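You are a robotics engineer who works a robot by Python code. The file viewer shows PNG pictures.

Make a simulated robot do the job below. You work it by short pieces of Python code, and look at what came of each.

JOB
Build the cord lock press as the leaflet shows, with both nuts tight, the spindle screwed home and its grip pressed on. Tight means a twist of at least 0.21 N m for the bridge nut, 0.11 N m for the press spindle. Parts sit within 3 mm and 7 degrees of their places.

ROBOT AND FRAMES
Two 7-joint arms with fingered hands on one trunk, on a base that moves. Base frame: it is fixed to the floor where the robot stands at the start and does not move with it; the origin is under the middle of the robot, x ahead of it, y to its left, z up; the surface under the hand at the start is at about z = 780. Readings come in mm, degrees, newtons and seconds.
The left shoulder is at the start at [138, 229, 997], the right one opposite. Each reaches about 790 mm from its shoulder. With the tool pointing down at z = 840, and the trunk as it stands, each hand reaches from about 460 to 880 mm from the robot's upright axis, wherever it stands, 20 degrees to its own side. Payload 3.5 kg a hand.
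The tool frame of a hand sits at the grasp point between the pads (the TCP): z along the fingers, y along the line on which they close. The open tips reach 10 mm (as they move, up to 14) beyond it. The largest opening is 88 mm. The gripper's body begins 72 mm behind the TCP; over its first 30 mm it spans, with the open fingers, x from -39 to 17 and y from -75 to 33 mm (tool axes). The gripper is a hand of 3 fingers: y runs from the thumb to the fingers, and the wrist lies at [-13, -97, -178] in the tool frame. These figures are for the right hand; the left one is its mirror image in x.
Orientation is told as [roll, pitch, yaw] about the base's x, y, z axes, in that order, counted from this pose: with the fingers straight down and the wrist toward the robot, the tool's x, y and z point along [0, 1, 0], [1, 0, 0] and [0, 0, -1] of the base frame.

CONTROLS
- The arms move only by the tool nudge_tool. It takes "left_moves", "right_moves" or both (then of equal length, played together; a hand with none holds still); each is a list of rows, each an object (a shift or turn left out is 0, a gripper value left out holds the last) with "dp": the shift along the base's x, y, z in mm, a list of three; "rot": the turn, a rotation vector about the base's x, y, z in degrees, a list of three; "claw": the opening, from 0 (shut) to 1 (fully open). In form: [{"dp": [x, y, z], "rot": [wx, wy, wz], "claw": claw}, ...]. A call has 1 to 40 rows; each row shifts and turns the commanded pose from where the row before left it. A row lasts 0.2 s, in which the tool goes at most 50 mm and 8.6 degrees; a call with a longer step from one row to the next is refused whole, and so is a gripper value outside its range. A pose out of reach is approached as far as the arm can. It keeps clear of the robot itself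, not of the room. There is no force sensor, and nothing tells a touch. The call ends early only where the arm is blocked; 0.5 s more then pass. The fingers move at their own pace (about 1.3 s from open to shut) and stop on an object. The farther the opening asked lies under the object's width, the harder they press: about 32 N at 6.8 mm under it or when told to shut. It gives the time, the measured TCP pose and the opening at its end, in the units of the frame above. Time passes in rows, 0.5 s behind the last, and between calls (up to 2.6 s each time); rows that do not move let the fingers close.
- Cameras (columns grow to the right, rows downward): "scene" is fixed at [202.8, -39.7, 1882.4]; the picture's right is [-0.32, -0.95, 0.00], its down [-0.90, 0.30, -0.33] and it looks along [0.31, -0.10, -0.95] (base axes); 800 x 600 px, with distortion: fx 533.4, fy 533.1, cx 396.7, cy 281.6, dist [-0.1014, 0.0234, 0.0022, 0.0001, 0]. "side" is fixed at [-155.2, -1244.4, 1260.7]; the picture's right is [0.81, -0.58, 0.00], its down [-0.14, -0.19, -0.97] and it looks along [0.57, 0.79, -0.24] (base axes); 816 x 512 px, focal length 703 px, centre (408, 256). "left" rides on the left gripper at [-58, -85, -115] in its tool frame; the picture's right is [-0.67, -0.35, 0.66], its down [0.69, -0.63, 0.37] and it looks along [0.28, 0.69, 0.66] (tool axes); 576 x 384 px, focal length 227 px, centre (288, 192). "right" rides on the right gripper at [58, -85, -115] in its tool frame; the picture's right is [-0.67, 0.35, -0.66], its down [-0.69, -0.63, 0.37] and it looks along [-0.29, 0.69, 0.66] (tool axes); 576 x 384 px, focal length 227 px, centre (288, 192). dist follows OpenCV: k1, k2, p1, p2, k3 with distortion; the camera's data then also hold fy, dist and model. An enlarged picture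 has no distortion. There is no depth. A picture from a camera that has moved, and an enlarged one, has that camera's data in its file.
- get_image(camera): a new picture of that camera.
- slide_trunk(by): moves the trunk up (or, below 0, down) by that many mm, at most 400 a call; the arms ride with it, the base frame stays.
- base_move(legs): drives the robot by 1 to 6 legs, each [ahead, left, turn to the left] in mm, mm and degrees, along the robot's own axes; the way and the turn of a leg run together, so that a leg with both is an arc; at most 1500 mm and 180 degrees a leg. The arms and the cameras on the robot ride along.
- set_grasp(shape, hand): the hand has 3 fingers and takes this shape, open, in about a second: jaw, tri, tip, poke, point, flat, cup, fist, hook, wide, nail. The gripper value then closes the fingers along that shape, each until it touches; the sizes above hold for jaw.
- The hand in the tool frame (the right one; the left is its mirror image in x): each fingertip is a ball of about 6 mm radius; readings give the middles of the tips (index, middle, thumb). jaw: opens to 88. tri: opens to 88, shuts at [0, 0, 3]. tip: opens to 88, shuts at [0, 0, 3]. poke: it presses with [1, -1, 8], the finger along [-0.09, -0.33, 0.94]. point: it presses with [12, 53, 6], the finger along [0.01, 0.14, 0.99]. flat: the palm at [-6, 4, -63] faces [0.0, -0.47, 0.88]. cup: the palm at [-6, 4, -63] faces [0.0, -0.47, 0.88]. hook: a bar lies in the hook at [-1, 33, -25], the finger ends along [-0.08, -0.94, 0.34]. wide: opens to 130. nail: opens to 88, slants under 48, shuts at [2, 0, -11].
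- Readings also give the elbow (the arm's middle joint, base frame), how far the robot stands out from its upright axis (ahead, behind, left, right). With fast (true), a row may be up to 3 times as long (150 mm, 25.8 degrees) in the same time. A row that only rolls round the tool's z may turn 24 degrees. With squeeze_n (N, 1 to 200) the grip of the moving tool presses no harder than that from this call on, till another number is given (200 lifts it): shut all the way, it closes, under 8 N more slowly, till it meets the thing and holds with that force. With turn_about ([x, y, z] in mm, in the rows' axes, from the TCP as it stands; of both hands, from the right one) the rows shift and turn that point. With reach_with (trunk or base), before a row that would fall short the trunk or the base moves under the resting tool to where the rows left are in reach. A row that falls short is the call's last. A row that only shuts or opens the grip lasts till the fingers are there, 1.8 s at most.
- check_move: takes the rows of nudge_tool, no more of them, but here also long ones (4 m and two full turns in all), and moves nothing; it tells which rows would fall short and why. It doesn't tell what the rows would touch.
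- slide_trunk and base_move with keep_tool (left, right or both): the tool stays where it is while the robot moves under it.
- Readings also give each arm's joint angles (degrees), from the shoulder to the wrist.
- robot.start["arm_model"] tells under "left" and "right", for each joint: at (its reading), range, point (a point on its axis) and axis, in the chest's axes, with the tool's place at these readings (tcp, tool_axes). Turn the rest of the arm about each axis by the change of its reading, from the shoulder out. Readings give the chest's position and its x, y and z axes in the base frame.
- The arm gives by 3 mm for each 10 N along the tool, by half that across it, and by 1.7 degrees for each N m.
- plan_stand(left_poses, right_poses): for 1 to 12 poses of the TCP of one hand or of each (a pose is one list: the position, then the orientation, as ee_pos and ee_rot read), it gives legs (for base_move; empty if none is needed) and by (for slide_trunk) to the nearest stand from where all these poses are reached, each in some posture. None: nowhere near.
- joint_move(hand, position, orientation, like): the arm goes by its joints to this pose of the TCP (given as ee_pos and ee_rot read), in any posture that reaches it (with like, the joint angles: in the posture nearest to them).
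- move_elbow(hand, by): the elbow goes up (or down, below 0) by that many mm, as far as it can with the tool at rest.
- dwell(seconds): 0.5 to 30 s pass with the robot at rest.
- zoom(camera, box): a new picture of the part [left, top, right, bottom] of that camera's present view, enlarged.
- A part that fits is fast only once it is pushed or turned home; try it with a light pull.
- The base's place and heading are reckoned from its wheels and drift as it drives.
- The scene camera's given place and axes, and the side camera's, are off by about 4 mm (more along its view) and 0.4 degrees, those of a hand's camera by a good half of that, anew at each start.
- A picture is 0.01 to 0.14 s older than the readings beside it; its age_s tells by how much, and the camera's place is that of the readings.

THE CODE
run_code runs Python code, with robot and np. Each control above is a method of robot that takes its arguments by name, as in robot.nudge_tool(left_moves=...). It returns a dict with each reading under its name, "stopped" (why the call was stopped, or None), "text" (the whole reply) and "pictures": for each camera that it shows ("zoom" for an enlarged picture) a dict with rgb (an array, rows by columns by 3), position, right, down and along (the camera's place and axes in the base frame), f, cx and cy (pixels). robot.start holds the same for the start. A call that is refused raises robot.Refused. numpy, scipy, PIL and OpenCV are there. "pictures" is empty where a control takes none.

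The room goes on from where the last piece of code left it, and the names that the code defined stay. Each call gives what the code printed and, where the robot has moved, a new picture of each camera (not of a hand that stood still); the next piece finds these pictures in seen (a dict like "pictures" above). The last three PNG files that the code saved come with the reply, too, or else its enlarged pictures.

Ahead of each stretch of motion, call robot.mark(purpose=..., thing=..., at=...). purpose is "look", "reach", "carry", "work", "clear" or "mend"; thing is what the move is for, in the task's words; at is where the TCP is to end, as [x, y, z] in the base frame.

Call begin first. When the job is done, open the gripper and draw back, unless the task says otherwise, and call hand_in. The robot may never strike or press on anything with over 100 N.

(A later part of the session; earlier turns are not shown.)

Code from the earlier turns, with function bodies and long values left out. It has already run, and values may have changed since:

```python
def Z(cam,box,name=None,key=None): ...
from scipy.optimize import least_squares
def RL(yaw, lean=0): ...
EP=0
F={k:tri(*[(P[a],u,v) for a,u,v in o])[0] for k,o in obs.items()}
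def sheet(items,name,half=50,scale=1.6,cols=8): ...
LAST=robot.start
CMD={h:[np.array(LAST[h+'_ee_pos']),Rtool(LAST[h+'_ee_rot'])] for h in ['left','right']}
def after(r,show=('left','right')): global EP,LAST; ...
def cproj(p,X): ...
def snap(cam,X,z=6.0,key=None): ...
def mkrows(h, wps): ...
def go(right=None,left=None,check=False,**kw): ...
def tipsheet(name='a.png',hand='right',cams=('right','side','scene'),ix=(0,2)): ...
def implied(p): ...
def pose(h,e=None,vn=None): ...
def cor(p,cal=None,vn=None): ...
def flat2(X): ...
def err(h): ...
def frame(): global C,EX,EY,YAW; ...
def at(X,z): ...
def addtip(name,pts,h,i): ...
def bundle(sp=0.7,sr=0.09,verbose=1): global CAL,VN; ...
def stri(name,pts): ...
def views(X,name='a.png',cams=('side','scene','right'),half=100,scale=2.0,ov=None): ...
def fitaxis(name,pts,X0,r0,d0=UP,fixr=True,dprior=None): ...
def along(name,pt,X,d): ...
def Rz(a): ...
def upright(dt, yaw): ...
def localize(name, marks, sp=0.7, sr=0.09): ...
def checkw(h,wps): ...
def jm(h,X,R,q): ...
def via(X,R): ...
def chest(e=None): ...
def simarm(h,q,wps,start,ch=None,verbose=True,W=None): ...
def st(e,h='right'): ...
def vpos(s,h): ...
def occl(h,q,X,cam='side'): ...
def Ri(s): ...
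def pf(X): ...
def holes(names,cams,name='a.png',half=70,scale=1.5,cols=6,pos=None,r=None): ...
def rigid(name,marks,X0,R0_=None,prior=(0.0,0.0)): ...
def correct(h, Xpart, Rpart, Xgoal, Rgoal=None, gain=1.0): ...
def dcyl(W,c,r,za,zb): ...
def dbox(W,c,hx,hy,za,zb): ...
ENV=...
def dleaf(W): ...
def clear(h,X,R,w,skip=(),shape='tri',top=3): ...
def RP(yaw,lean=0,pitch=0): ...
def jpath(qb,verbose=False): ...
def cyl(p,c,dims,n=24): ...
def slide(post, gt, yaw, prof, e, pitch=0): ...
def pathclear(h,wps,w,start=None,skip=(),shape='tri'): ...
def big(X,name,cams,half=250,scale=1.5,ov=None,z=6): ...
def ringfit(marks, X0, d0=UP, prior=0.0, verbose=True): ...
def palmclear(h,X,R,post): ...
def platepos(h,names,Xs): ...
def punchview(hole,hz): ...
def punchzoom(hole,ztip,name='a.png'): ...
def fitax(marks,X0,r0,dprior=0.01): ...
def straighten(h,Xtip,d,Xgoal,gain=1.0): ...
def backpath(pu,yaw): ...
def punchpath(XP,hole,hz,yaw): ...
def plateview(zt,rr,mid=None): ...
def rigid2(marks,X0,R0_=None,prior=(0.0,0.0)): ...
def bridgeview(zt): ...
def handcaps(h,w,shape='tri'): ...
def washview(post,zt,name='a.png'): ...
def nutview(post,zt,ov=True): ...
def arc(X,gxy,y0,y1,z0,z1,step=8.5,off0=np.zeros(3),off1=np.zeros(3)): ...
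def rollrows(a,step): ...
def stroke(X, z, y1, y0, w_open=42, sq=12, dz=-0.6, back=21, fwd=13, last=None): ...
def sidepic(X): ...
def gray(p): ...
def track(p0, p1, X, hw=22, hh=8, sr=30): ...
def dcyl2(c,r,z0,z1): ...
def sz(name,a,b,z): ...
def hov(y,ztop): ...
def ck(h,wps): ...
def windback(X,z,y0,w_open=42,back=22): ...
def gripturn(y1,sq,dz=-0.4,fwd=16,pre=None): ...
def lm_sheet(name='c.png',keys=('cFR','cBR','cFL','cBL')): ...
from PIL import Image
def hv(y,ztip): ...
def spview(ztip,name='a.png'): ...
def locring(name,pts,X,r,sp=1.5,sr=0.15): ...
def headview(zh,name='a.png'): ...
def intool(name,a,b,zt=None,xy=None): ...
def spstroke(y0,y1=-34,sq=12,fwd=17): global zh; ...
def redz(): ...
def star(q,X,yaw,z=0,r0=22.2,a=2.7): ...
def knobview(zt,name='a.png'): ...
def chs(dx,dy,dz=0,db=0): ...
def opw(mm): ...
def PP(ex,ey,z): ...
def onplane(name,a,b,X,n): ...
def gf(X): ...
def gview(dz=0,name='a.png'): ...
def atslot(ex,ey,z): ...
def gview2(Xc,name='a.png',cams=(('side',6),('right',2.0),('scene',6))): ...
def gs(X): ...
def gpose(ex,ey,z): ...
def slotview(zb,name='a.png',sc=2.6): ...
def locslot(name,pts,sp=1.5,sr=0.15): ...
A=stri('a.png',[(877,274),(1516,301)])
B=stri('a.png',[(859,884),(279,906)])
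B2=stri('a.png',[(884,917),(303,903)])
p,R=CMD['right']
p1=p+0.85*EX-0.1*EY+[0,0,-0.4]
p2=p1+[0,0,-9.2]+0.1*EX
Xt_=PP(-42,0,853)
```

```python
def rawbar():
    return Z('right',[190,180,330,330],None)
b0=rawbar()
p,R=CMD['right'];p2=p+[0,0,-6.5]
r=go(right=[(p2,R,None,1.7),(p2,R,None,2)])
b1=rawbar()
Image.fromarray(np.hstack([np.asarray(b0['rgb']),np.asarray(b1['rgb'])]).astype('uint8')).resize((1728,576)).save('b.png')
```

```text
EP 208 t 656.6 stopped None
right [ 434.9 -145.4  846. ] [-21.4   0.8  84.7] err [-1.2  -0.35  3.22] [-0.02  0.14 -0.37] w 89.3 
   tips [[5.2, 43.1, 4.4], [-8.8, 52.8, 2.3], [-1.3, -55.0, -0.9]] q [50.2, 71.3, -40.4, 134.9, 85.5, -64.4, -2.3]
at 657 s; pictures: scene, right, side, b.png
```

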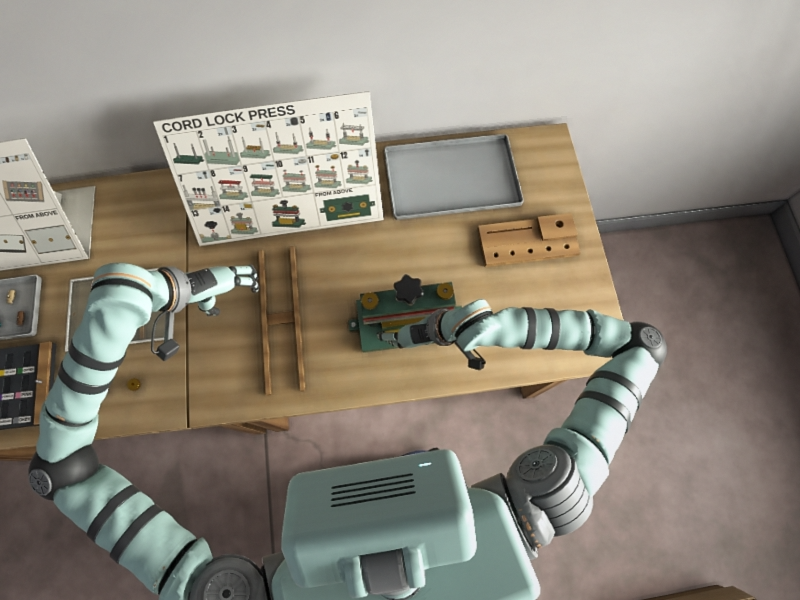

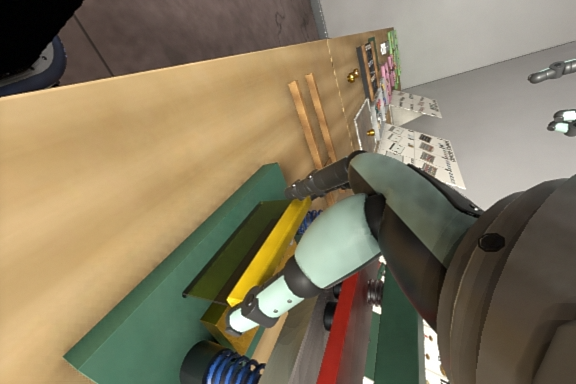

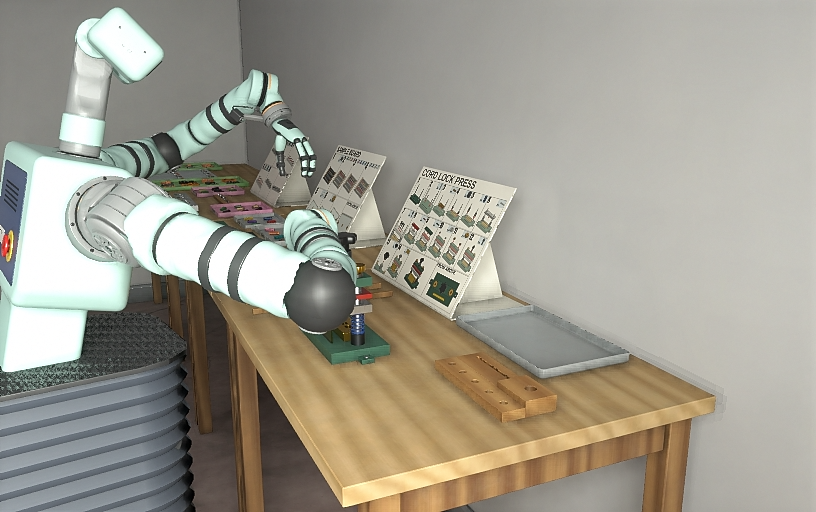

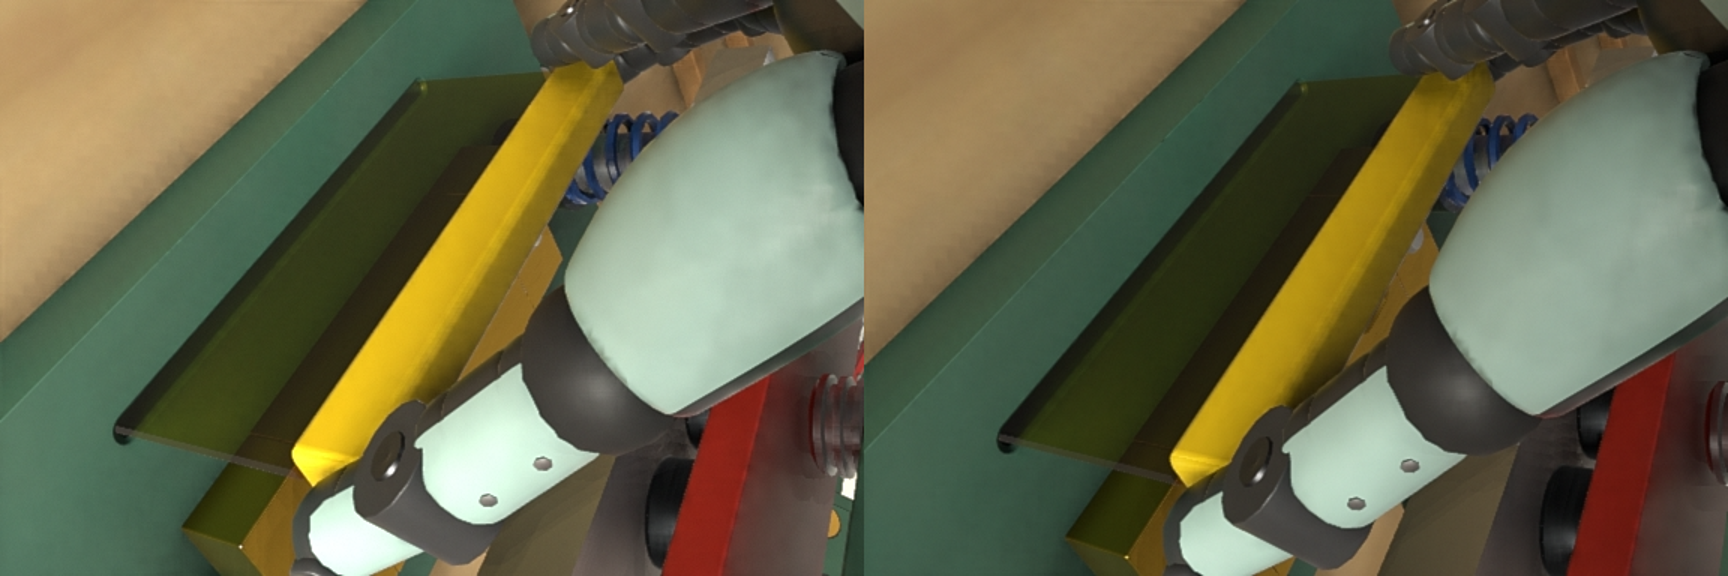

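```python
c=Z('scene',[266,192,312,232],None);im=Image.fromarray(np.asarray(c['rgb']).astype('uint8'));print(im.size)
im=im.resize((im.size[0]*2,im.size[1]*2),Image.LANCZOS);im.save('c.png')
```

```text
(800, 602)
at 657 s; pictures: c.png
```

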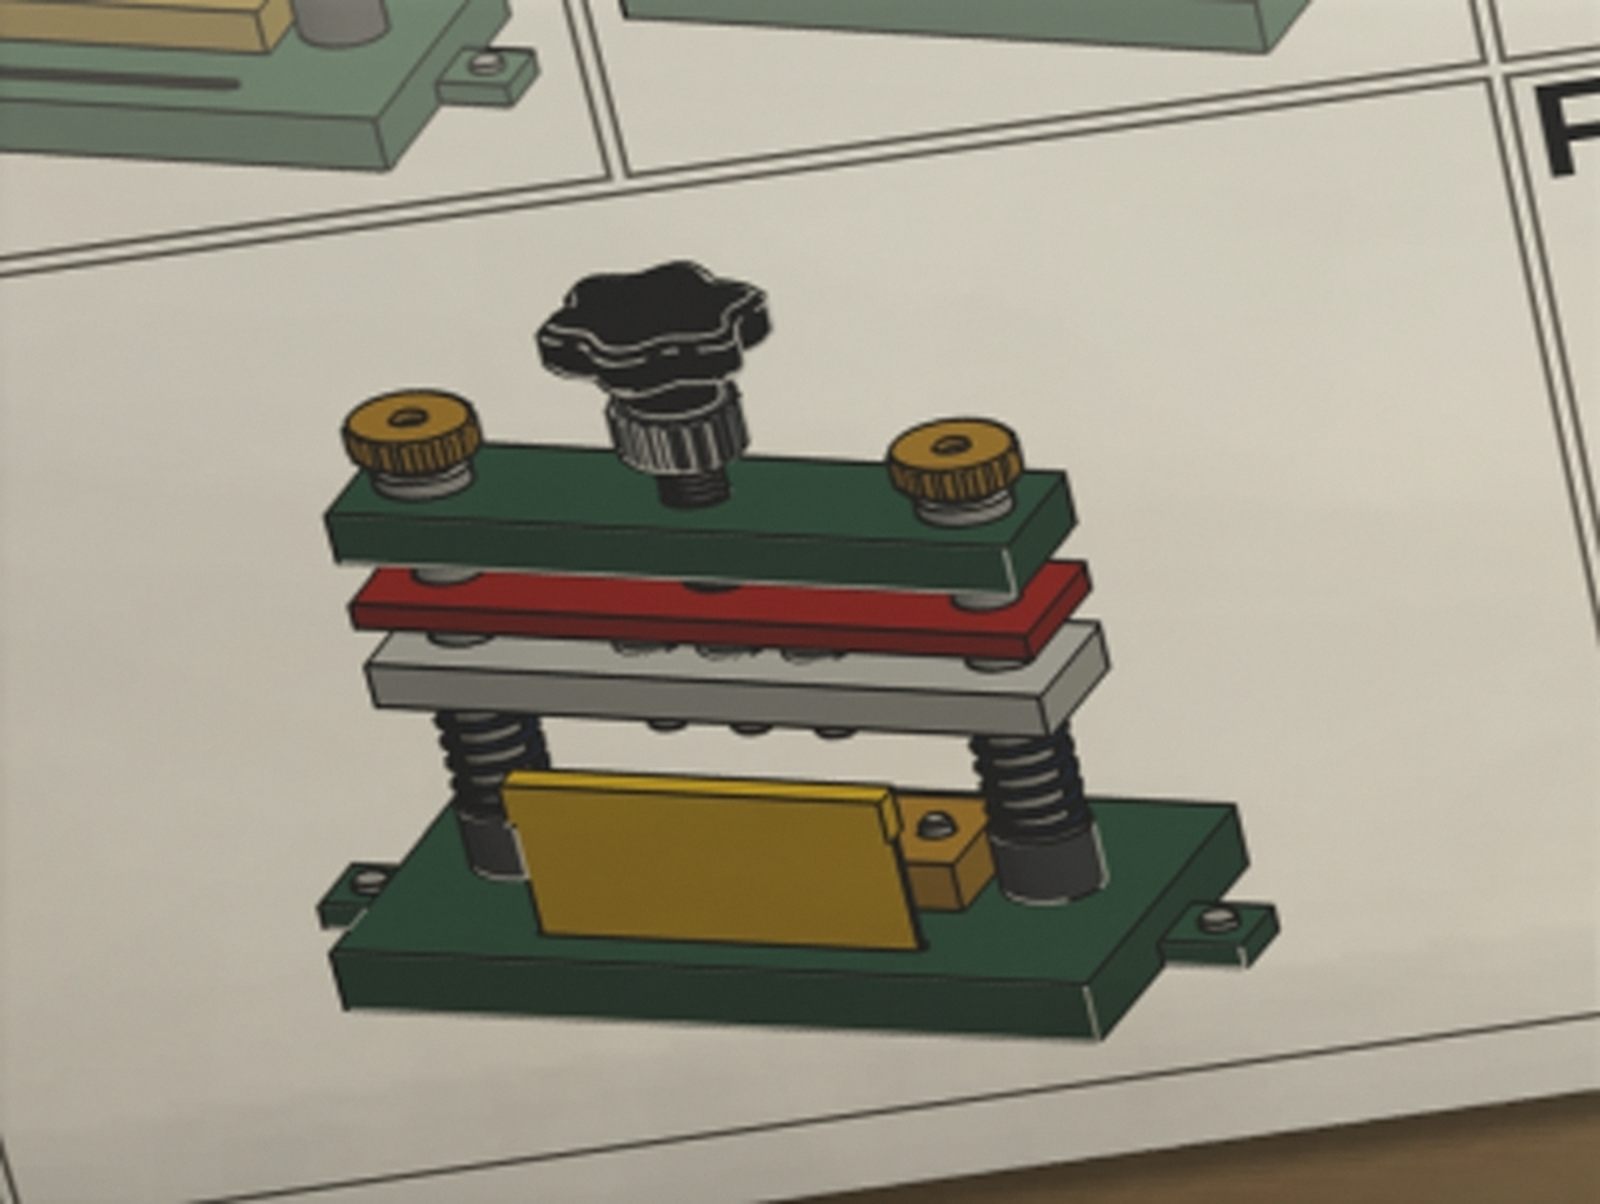

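```python
print([tuple(pf(F[k])) for k in ('cFL','cFR','cBR','cBL')])
pts=[((-60,100,800.8),(329,952)),((-60,-100,800.8),(1087,984)),((50,-100,800.8),(1236,803)),((-60,100,780.8),(345,1008)),((-60,-100,780.8),(1101,1040)),((50,-100,780.8),(1249,861)),
((-22,88,926.6),(325,513)),((-22,-88,926.6),(1005,546)),((22,-88,926.6),(1064,472)),((-22,88,910.6),(338,561)),((-22,-88,910.6),(1015,594)),((22,-88,910.6),(1077,522))]
Xw=np.array([a for a,b in pts],float);uv=np.array([b for a,b in pts],float);m=np.array([0,0,860.])
def Pm(x): return np.r_[x[:11],1].reshape(3,4)
def pj(x,X):
    h=np.c_[(np.atleast_2d(X)-m)/100,np.ones(len(np.atleast_2d(X)))]@Pm(x).T;return h[:,:2]/h[:,2:]*100
def f(x):
    X=Xw.copy();X[6:,1]=np.sign(X[6:,1])*x[11];return np.r_[(pj(x,X)-uv).ravel(),x[8:11]*3]
x0=np.r_[1.3,-3.8,-.7,7.3,-1.7,-.16,-3,6.9,0,0,0,88];s=least_squares(f,x0);print(s.fun[:-3].round(0),s.x[11])
def zof(ex,ey,u,v):
    t=least_squares(lambda z:(pj(s.x,[ex,ey,z[0]])[0]-[u,v]),[860.]);return round(t.x[0],1),t.fun.round(0)
hl=s.x[11]
for n,a in (('guard top FL',(-46.4,50,503,786)),('guard top FR',(-46.4,-50,877,803)),('guard foot FR',(-43.5,-50,918,949)),('red top FR',(-22,-hl,1025,635)),('grey top FR',(-22,-hl,1038,695)),('nut L',(0,70,408,417)),('nut R',(0,-70,952,445)),('grip top',(0,0,652,309))): print(n,zof(*a))
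```

```text
[(np.float64(-60.0), np.float64(99.4), np.float64(800.5)), (np.float64(-59.4), np.float64(-99.6), np.float64(800.5)), (np.float64(50.1), np.float64(-99.4), np.float64(800.5)), (np.float64(49.6), np.float64(99.7), np.float64(800.5))]
[-0. -1.  0. -1. -0.  0.  0.  1. -0.  1. -0.  0. -0. -0. -1.  0.  1.  0.  0.  1.  0.  0. -1. -1.] 87.42310358304564
guard top FL (np.float64(851.5), array([-5.,  1.]))
guard top FR (np.float64(852.4), array([ 4., -1.]))
guard foot FR (np.float64(800.8), array([ 4., -1.]))
red top FR (np.float64(897.1), array([-0.,  0.]))
grey top FR (np.float64(877.1), array([ 1., -0.]))
nut L (np.float64(946.6), array([-1.,  0.]))
nut R (np.float64(946.6), array([ 1., -0.]))
grip top (np.float64(985.7), array([-1.,  0.]))
at 657 s; pictures: none, as the robot has not moved
```

```python
ENV['guardP']=(lambda W:np.linalg.norm(np.maximum(np.abs(np.c_[(W-C)@EX+42,(W-C)@EY,W[:,2]-827])-[4.5,50,26],0),axis=1))
p,R=CMD['right'];zt_=R[:,2]
for end,Re in (((440,-400,960),RL(50,-8)),((470,-430,950),RL(35,0)),((430,-450,960),RL(30,0))):
    w=[(p-zt_*14+[0,0,4],R,None,7.5),(p-zt_*32+[0,0,14]-4*EX,R,None,16),(PP(-66,-150,925),RL(72,-16),None,36),(end,Re,None,36)]
    o=simarm('right',LAST['right_joint angles'],w,st(EP,'right'));print([occl('right',o[-1][0],X) for X in (PP(-42,0,830),PP(0,0,900),PP(0,0,975))])
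pathclear('right',w,112);print(ck('right',w)[:200])
```

```text
[ 431. -144.  860.] [ 52.  73. -40. 136.  88. -65.  -1.] e0 m8 [ 247. -493. 1011.] 1011
[ 421. -143.  887.] [ 55.  75. -38. 139.  93. -67.   2.] e0 m5 [ 249. -496. 1030.] 1030
[ 386. -290.  925.] [ 42. 126. -39. 138. 143. -30. -55.] e0 m6 [  93. -493. 1231.] 1041
[ 440. -400.  960.] [ 41. 126. -41. 115. 157. -45. -47.] e0 m7 [  95. -494. 1229.] 1229
[np.float64(191.0), np.float64(131.0), np.float64(90.0)]
[ 431. -144.  860.] [ 52.  73. -40. 136.  88. -65.  -1.] e0 m8 [ 247. -493. 1011.] 1011
[ 421. -143.  887.] [ 55.  75. -38. 139.  93. -67.   2.] e0 m5 [ 249. -496. 1030.] 1030
[ 386. -290.  925.] [ 42. 126. -39. 138. 143. -30. -55.] e0 m6 [  93. -493. 1231.] 1041
[ 470. -430.  950.] [ 32. 119. -31. 105. 152. -49. -28.] e0 m12 [ 118. -507. 1203.] 1203
[np.float64(190.0), np.float64(141.0), np.float64(93.0)]
[ 431. -144.  860.] [ 52.  73. -40. 136.  88. -65.  -1.] e0 m8 [ 247. -493. 1011.] 1011
[ 421. -143.  887.] [ 55.  75. -38. 139.  93. -67.   2.] e0 m5 [ 249. -496. 1030.] 1030
[ 386. -290.  925.] [ 42. 126. -39. 138. 143. -30. -55.] e0 m6 [  93. -493. 1231.] 1041
[ 430. -450.  960.] [ 40. 131. -47. 111. 164. -43. -39.] e1 m0 [  84. -484. 1245.] 1233
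[np.float64(184.0), np.float64(127.0), np.float64(94.0)]
   [ 431. -144.  860.] (1.5, 'guardP', np.float64(0.5))
   [ 421. -143.  887.] (8.5, 'guardP', np.float64(0.25))
   [ 386. -290.  925.] (23.0, 'bridge', np.float64(1.0))
   [ 430. -450.  960.] (18.1, 'bridge', np.float64(0.07))
every row is in reach
at 657 s; pictures: scene, side
```

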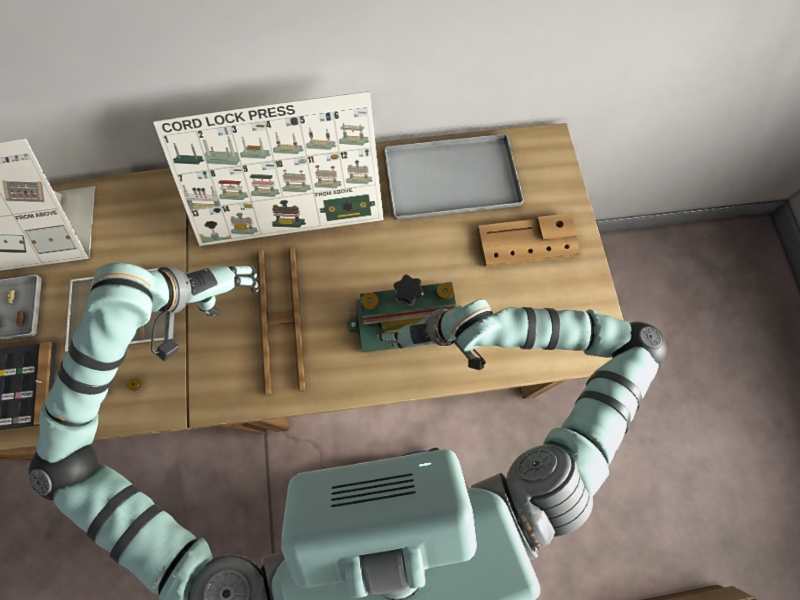

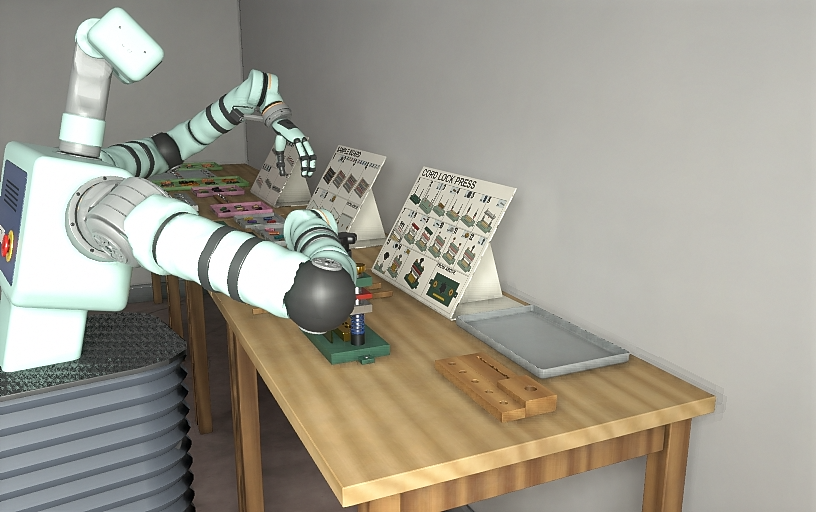

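```python
w=[(p-zt_*14+[0,0,4],R,None,7.5),(p-zt_*30+[0,0,8]-4*EX,R,None,14),(PP(-64,-150,888),RL(76,-17),None,36),((440,-400,905),RL(55,-10),None,32)]
pathclear('right',w,120);t=ck('right',w);print(t[:200])
if 'every row' in t:
    robot.mark(purpose='clear',thing='guard',at=[440,-400,905])
    rows,end=mkrows('right',w)
    r=robot.nudge_tool(right_moves=[{'claw':opw(121)}]+rows);CMD['right']=end;after(r,['right'])
    a=snap('side',PP(-10,0,890),z=3.2);b=snap('scene',PP(-5,0,880),z=5)
    Image.fromarray(np.asarray(a['rgb']).astype('uint8')).resize((1632,1024),Image.LANCZOS).save('a.png');Image.fromarray(np.asarray(b['rgb']).astype('uint8')).resize((1200,900),Image.LANCZOS).save('b.png')
```

```text
[ 431. -144.  860.] (4.5, 'guardP', np.float64(0.5))
   [ 421. -143.  879.] (11.2, 'guardP', np.float64(0.33))
   [ 388. -290.  888.] (22.4, 'guardP', np.float64(0.12))
   [ 440. -400.  905.] (14.3, 'red', np.float64(0.15))
every row is in reach
EP 209 t 665.0 stopped None
right [ 440.1 -401.1  907.1] [-9.7 -0.3 54.6] err [ 0.1 -1.1  2.1] [ 0.42  0.07 -0.4 ] w 114.8 
   tips [[5.8, 66.1, -7.5], [-9.6, 66.8, -7.9], [0.4, -67.3, -9.8]] q [37.4, 121.9, -44.0, 116.5, 155.1, -37.0, -58.9]
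at 666 s; pictures: scene, right, side, a.png, b.png
```

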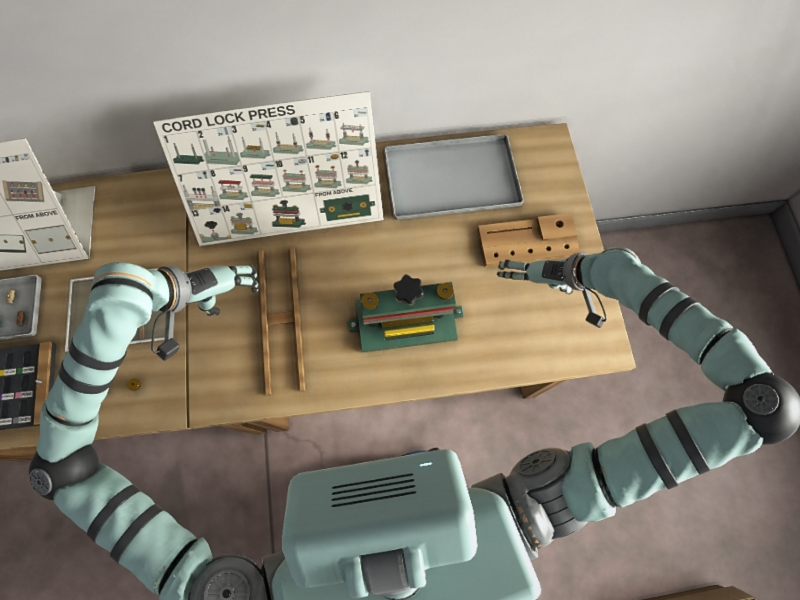

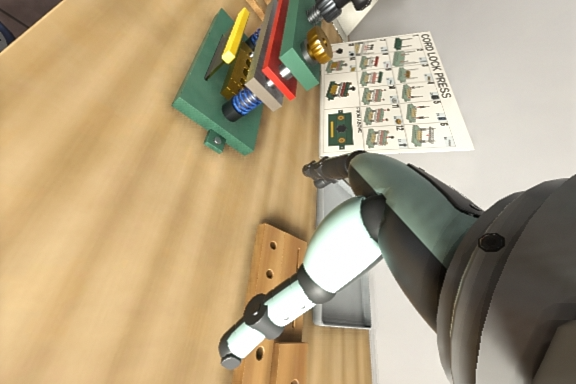

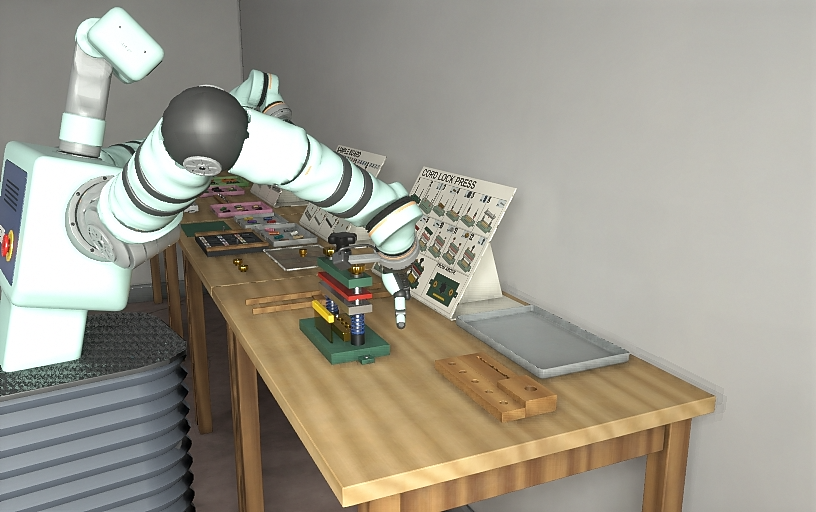

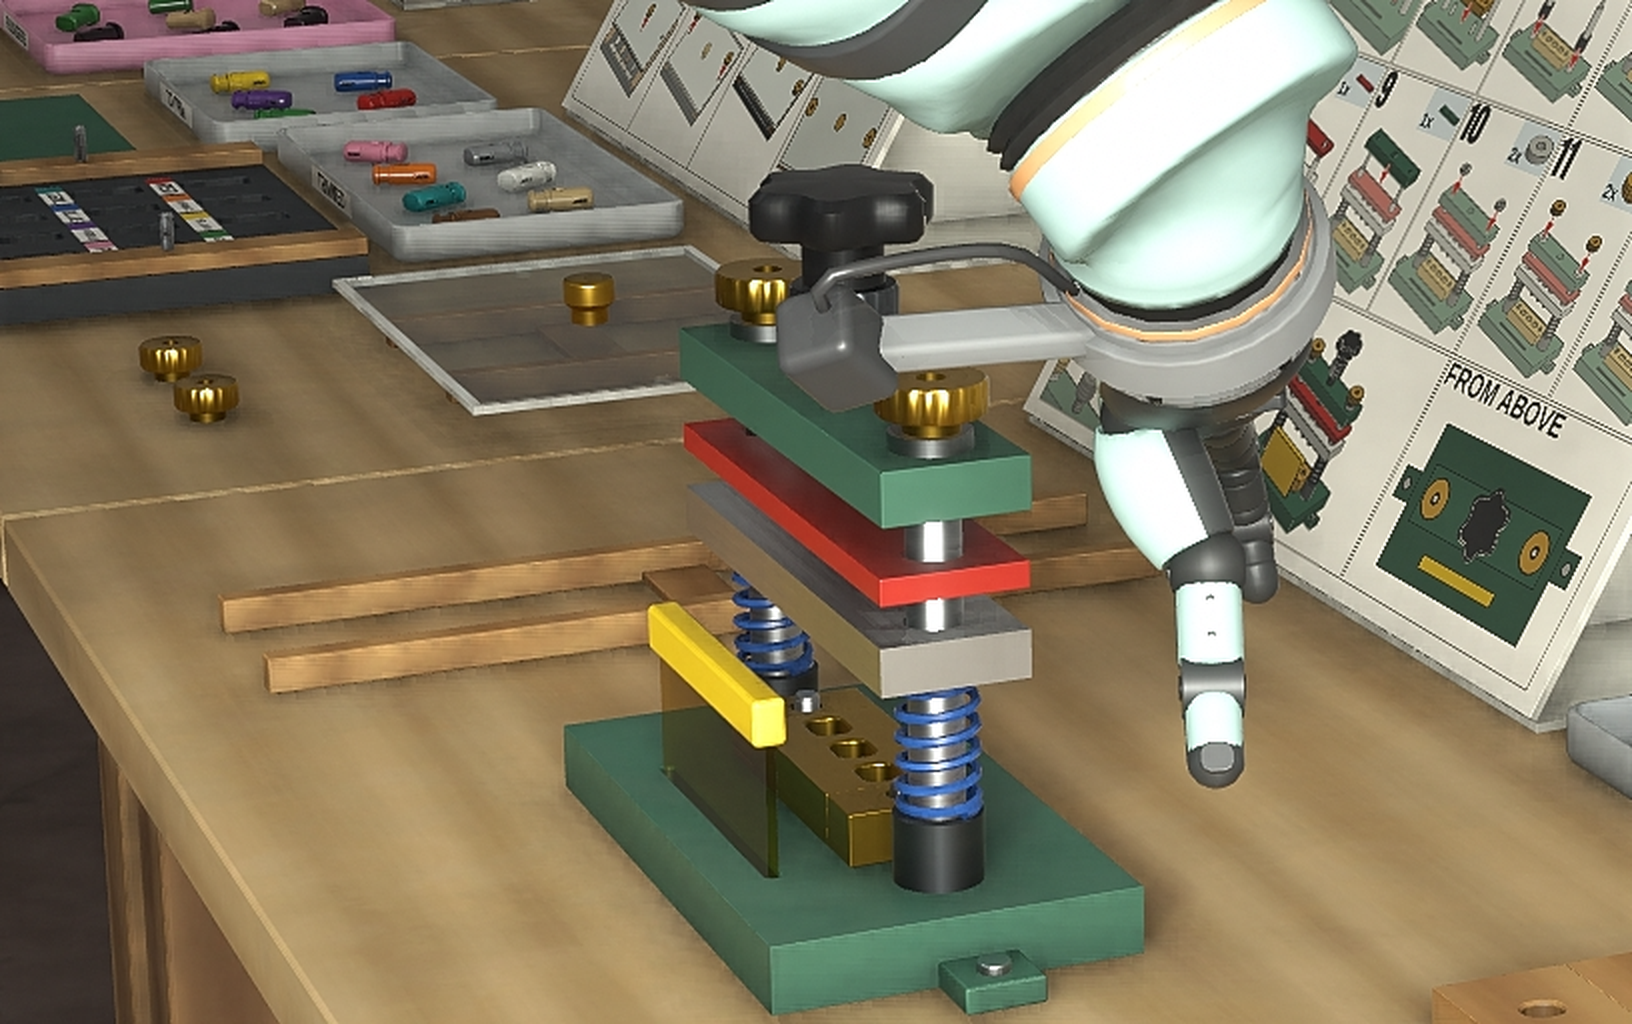

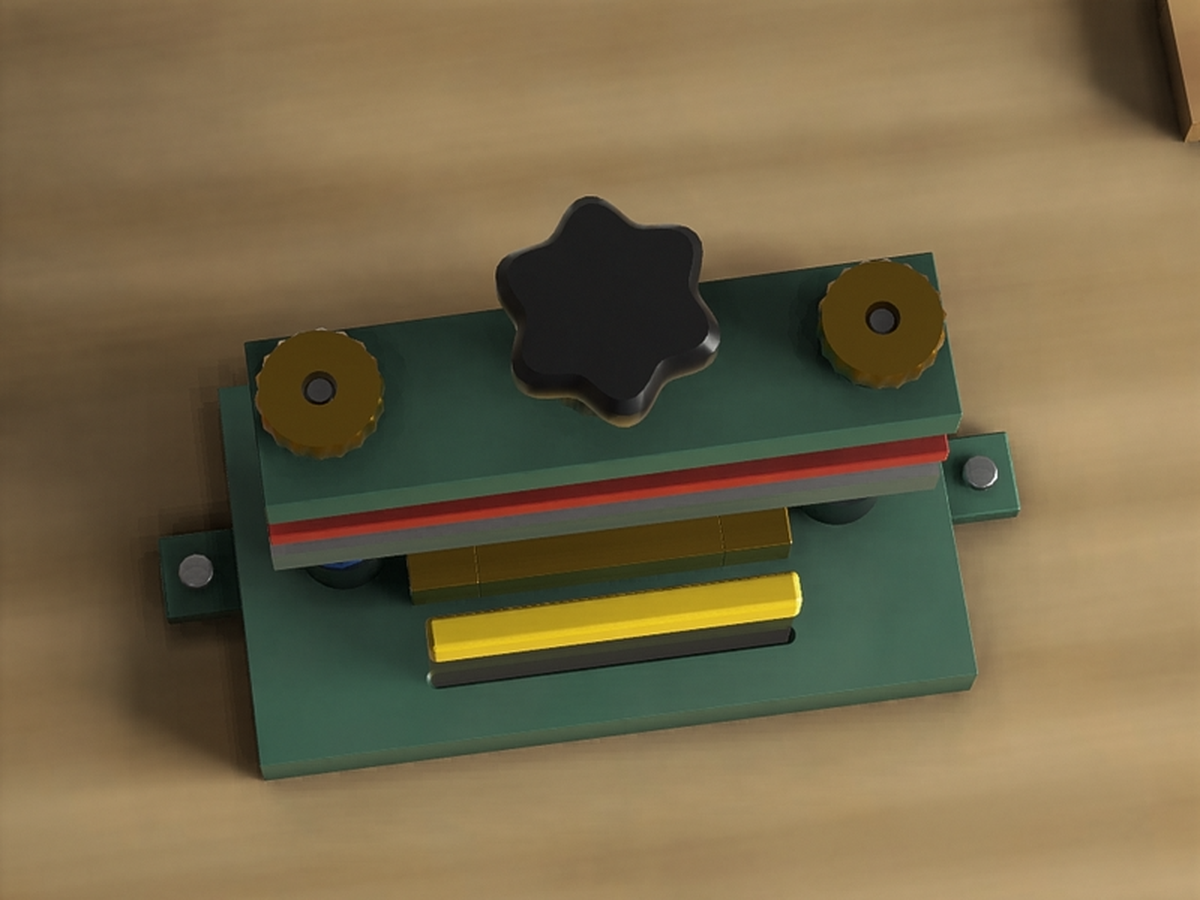

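```python
it=[]
for X,n in ((PP(-42,49,850),'L'),(PP(-42,-49,850),'R')):
    for c in ('side','scene'):
        q=snap(c,X);it.append((q,cproj(q,X),c+n,[]))
sheet(it,'a.png',half=60,scale=4,cols=4)
a=snap('right',PP(0,-10,850),z=3.0);b=snap('left',PP(0,10,860),z=3.6)
Image.fromarray(np.hstack([np.asarray(x['rgb']) for x in (a,b)]).astype('uint8')).resize((1920,640),Image.LANCZOS).save('b.png')
s0=robot.start['pictures'];n0=np.asarray(s0['scene']['rgb']);n1=np.asarray(robot.get_image(camera='scene')['pictures']['scene']['rgb'])
Image.fromarray(np.hstack([n0,n1]).astype('uint8')).save('c.png')
```

```text
at 669 s; pictures: a.png, b.png, c.png
```

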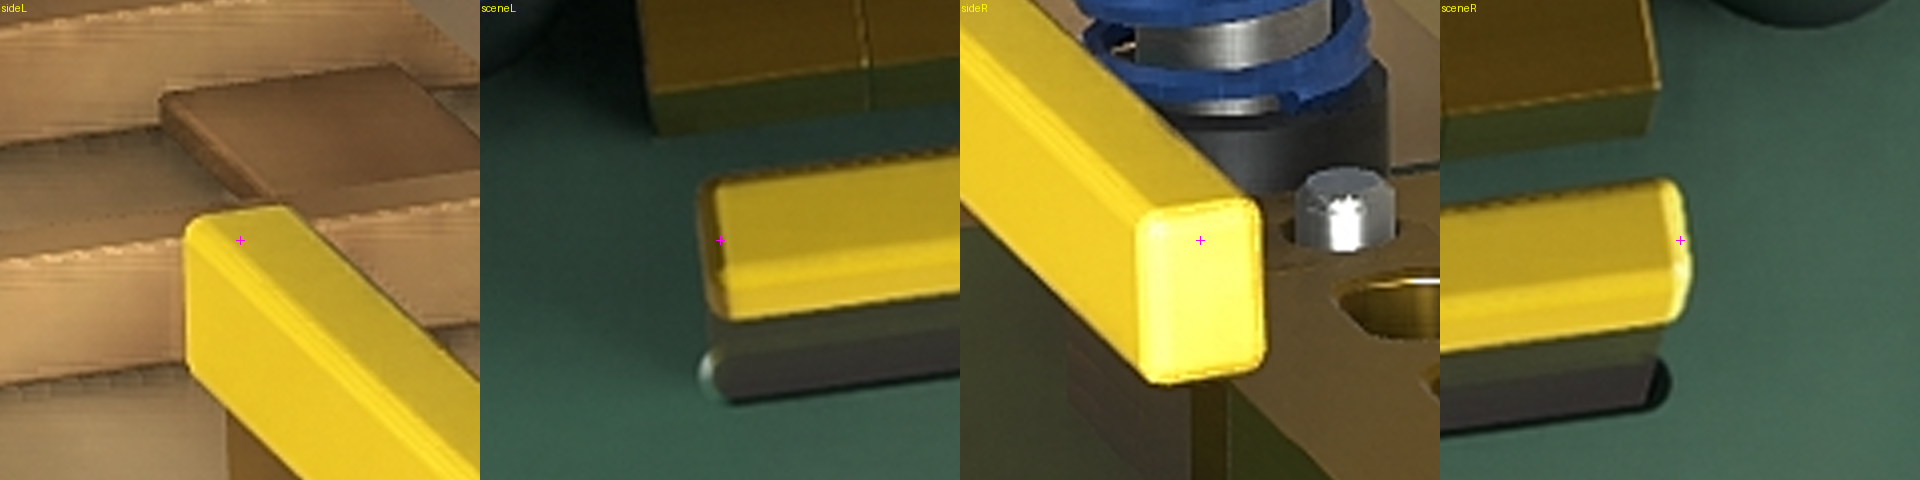

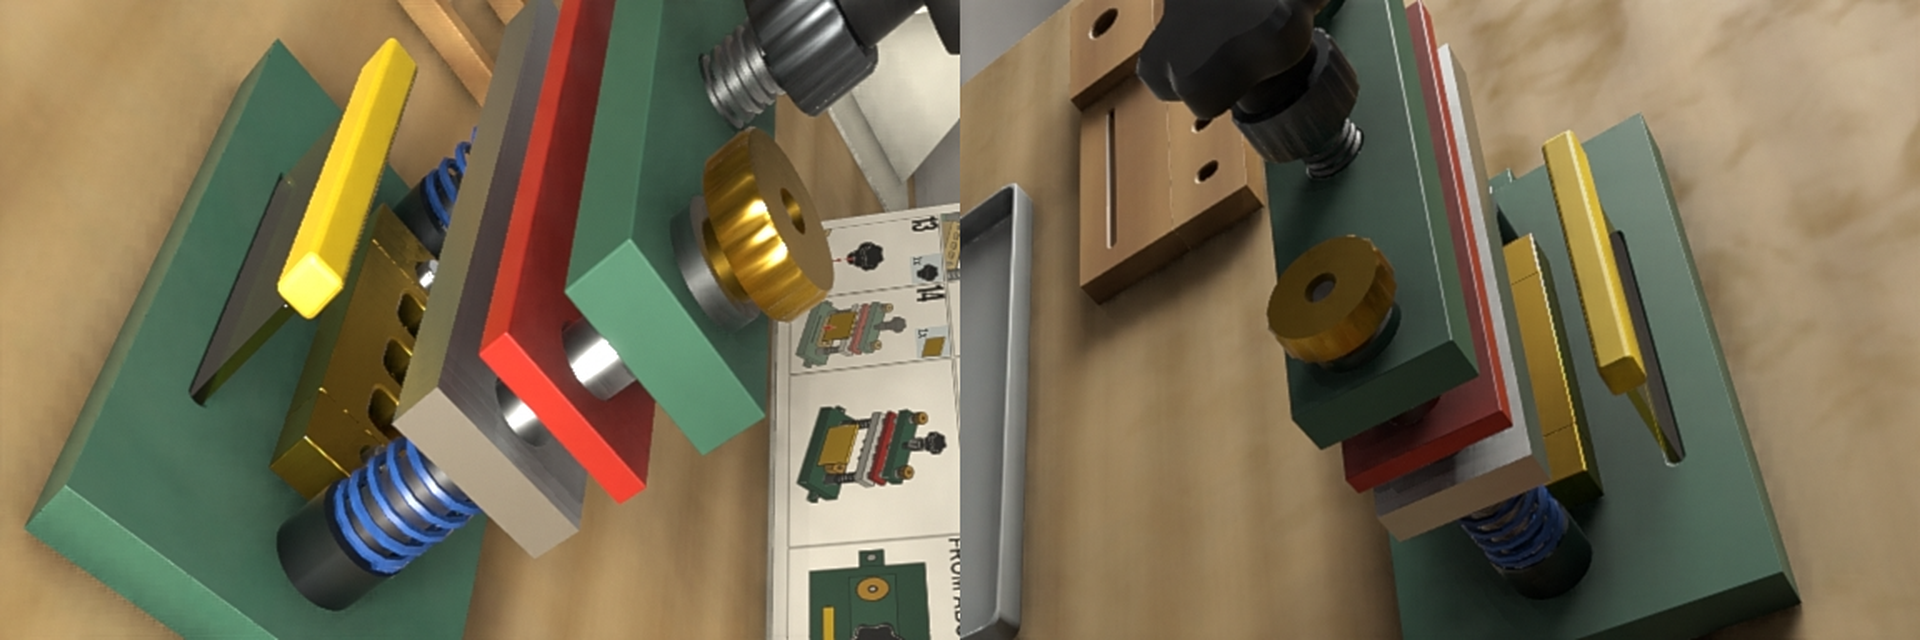

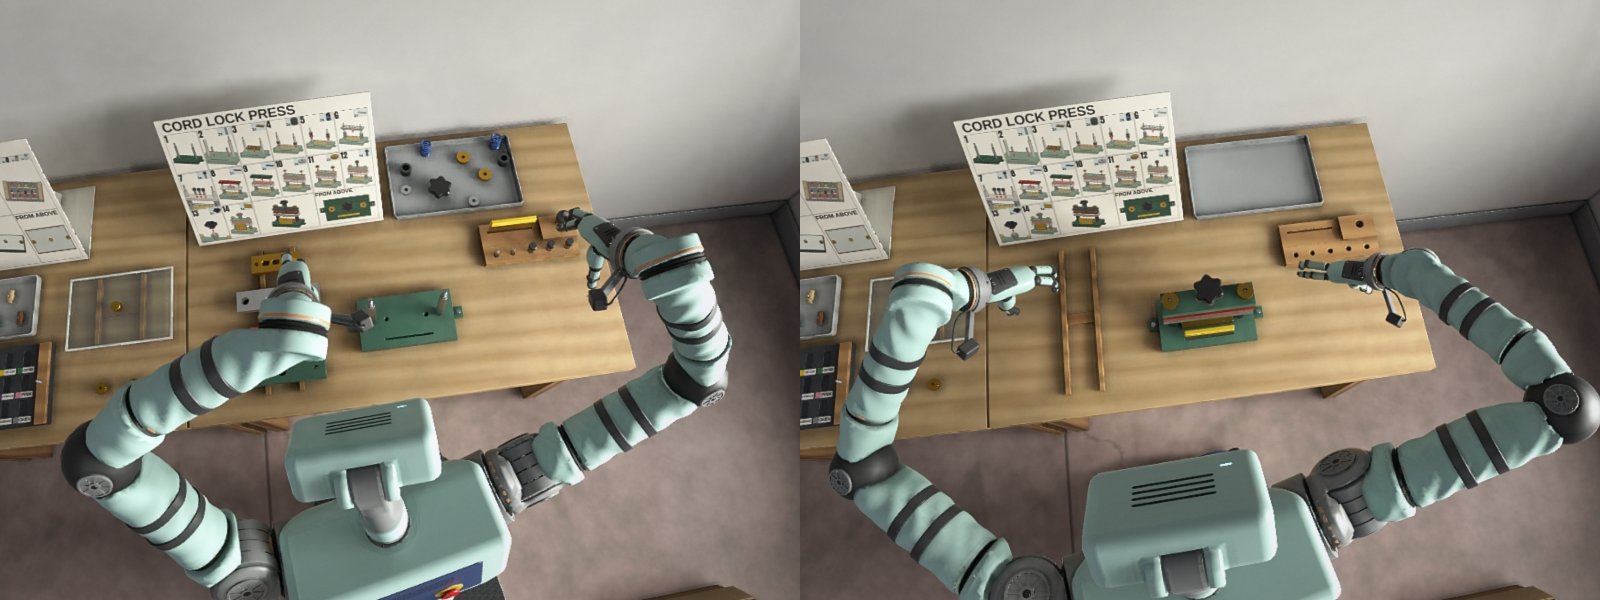

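```python
for pts in ([(240,212),(718,222)],[(1198,205),(1668,222)]):
    X,res=stri('a.png',pts);print(pf(X),res)
print(LAST['left_grip_width'],LAST['right_grip_width'],LAST['left_ee_pos'],LAST['right_ee_pos'])
```

```text
[-41.4  49.1 852.3] [0.45, 0.45]
[-41.3 -47.9 852.4] [0.41, 0.41]
56.6 114.8 [528.5, 125.9, 1066.1] [440.1, -401.1, 907.1]
at 669 s; pictures: none, as the robot has not moved
```

Request:
hand_in()

```text
Handed in.
```

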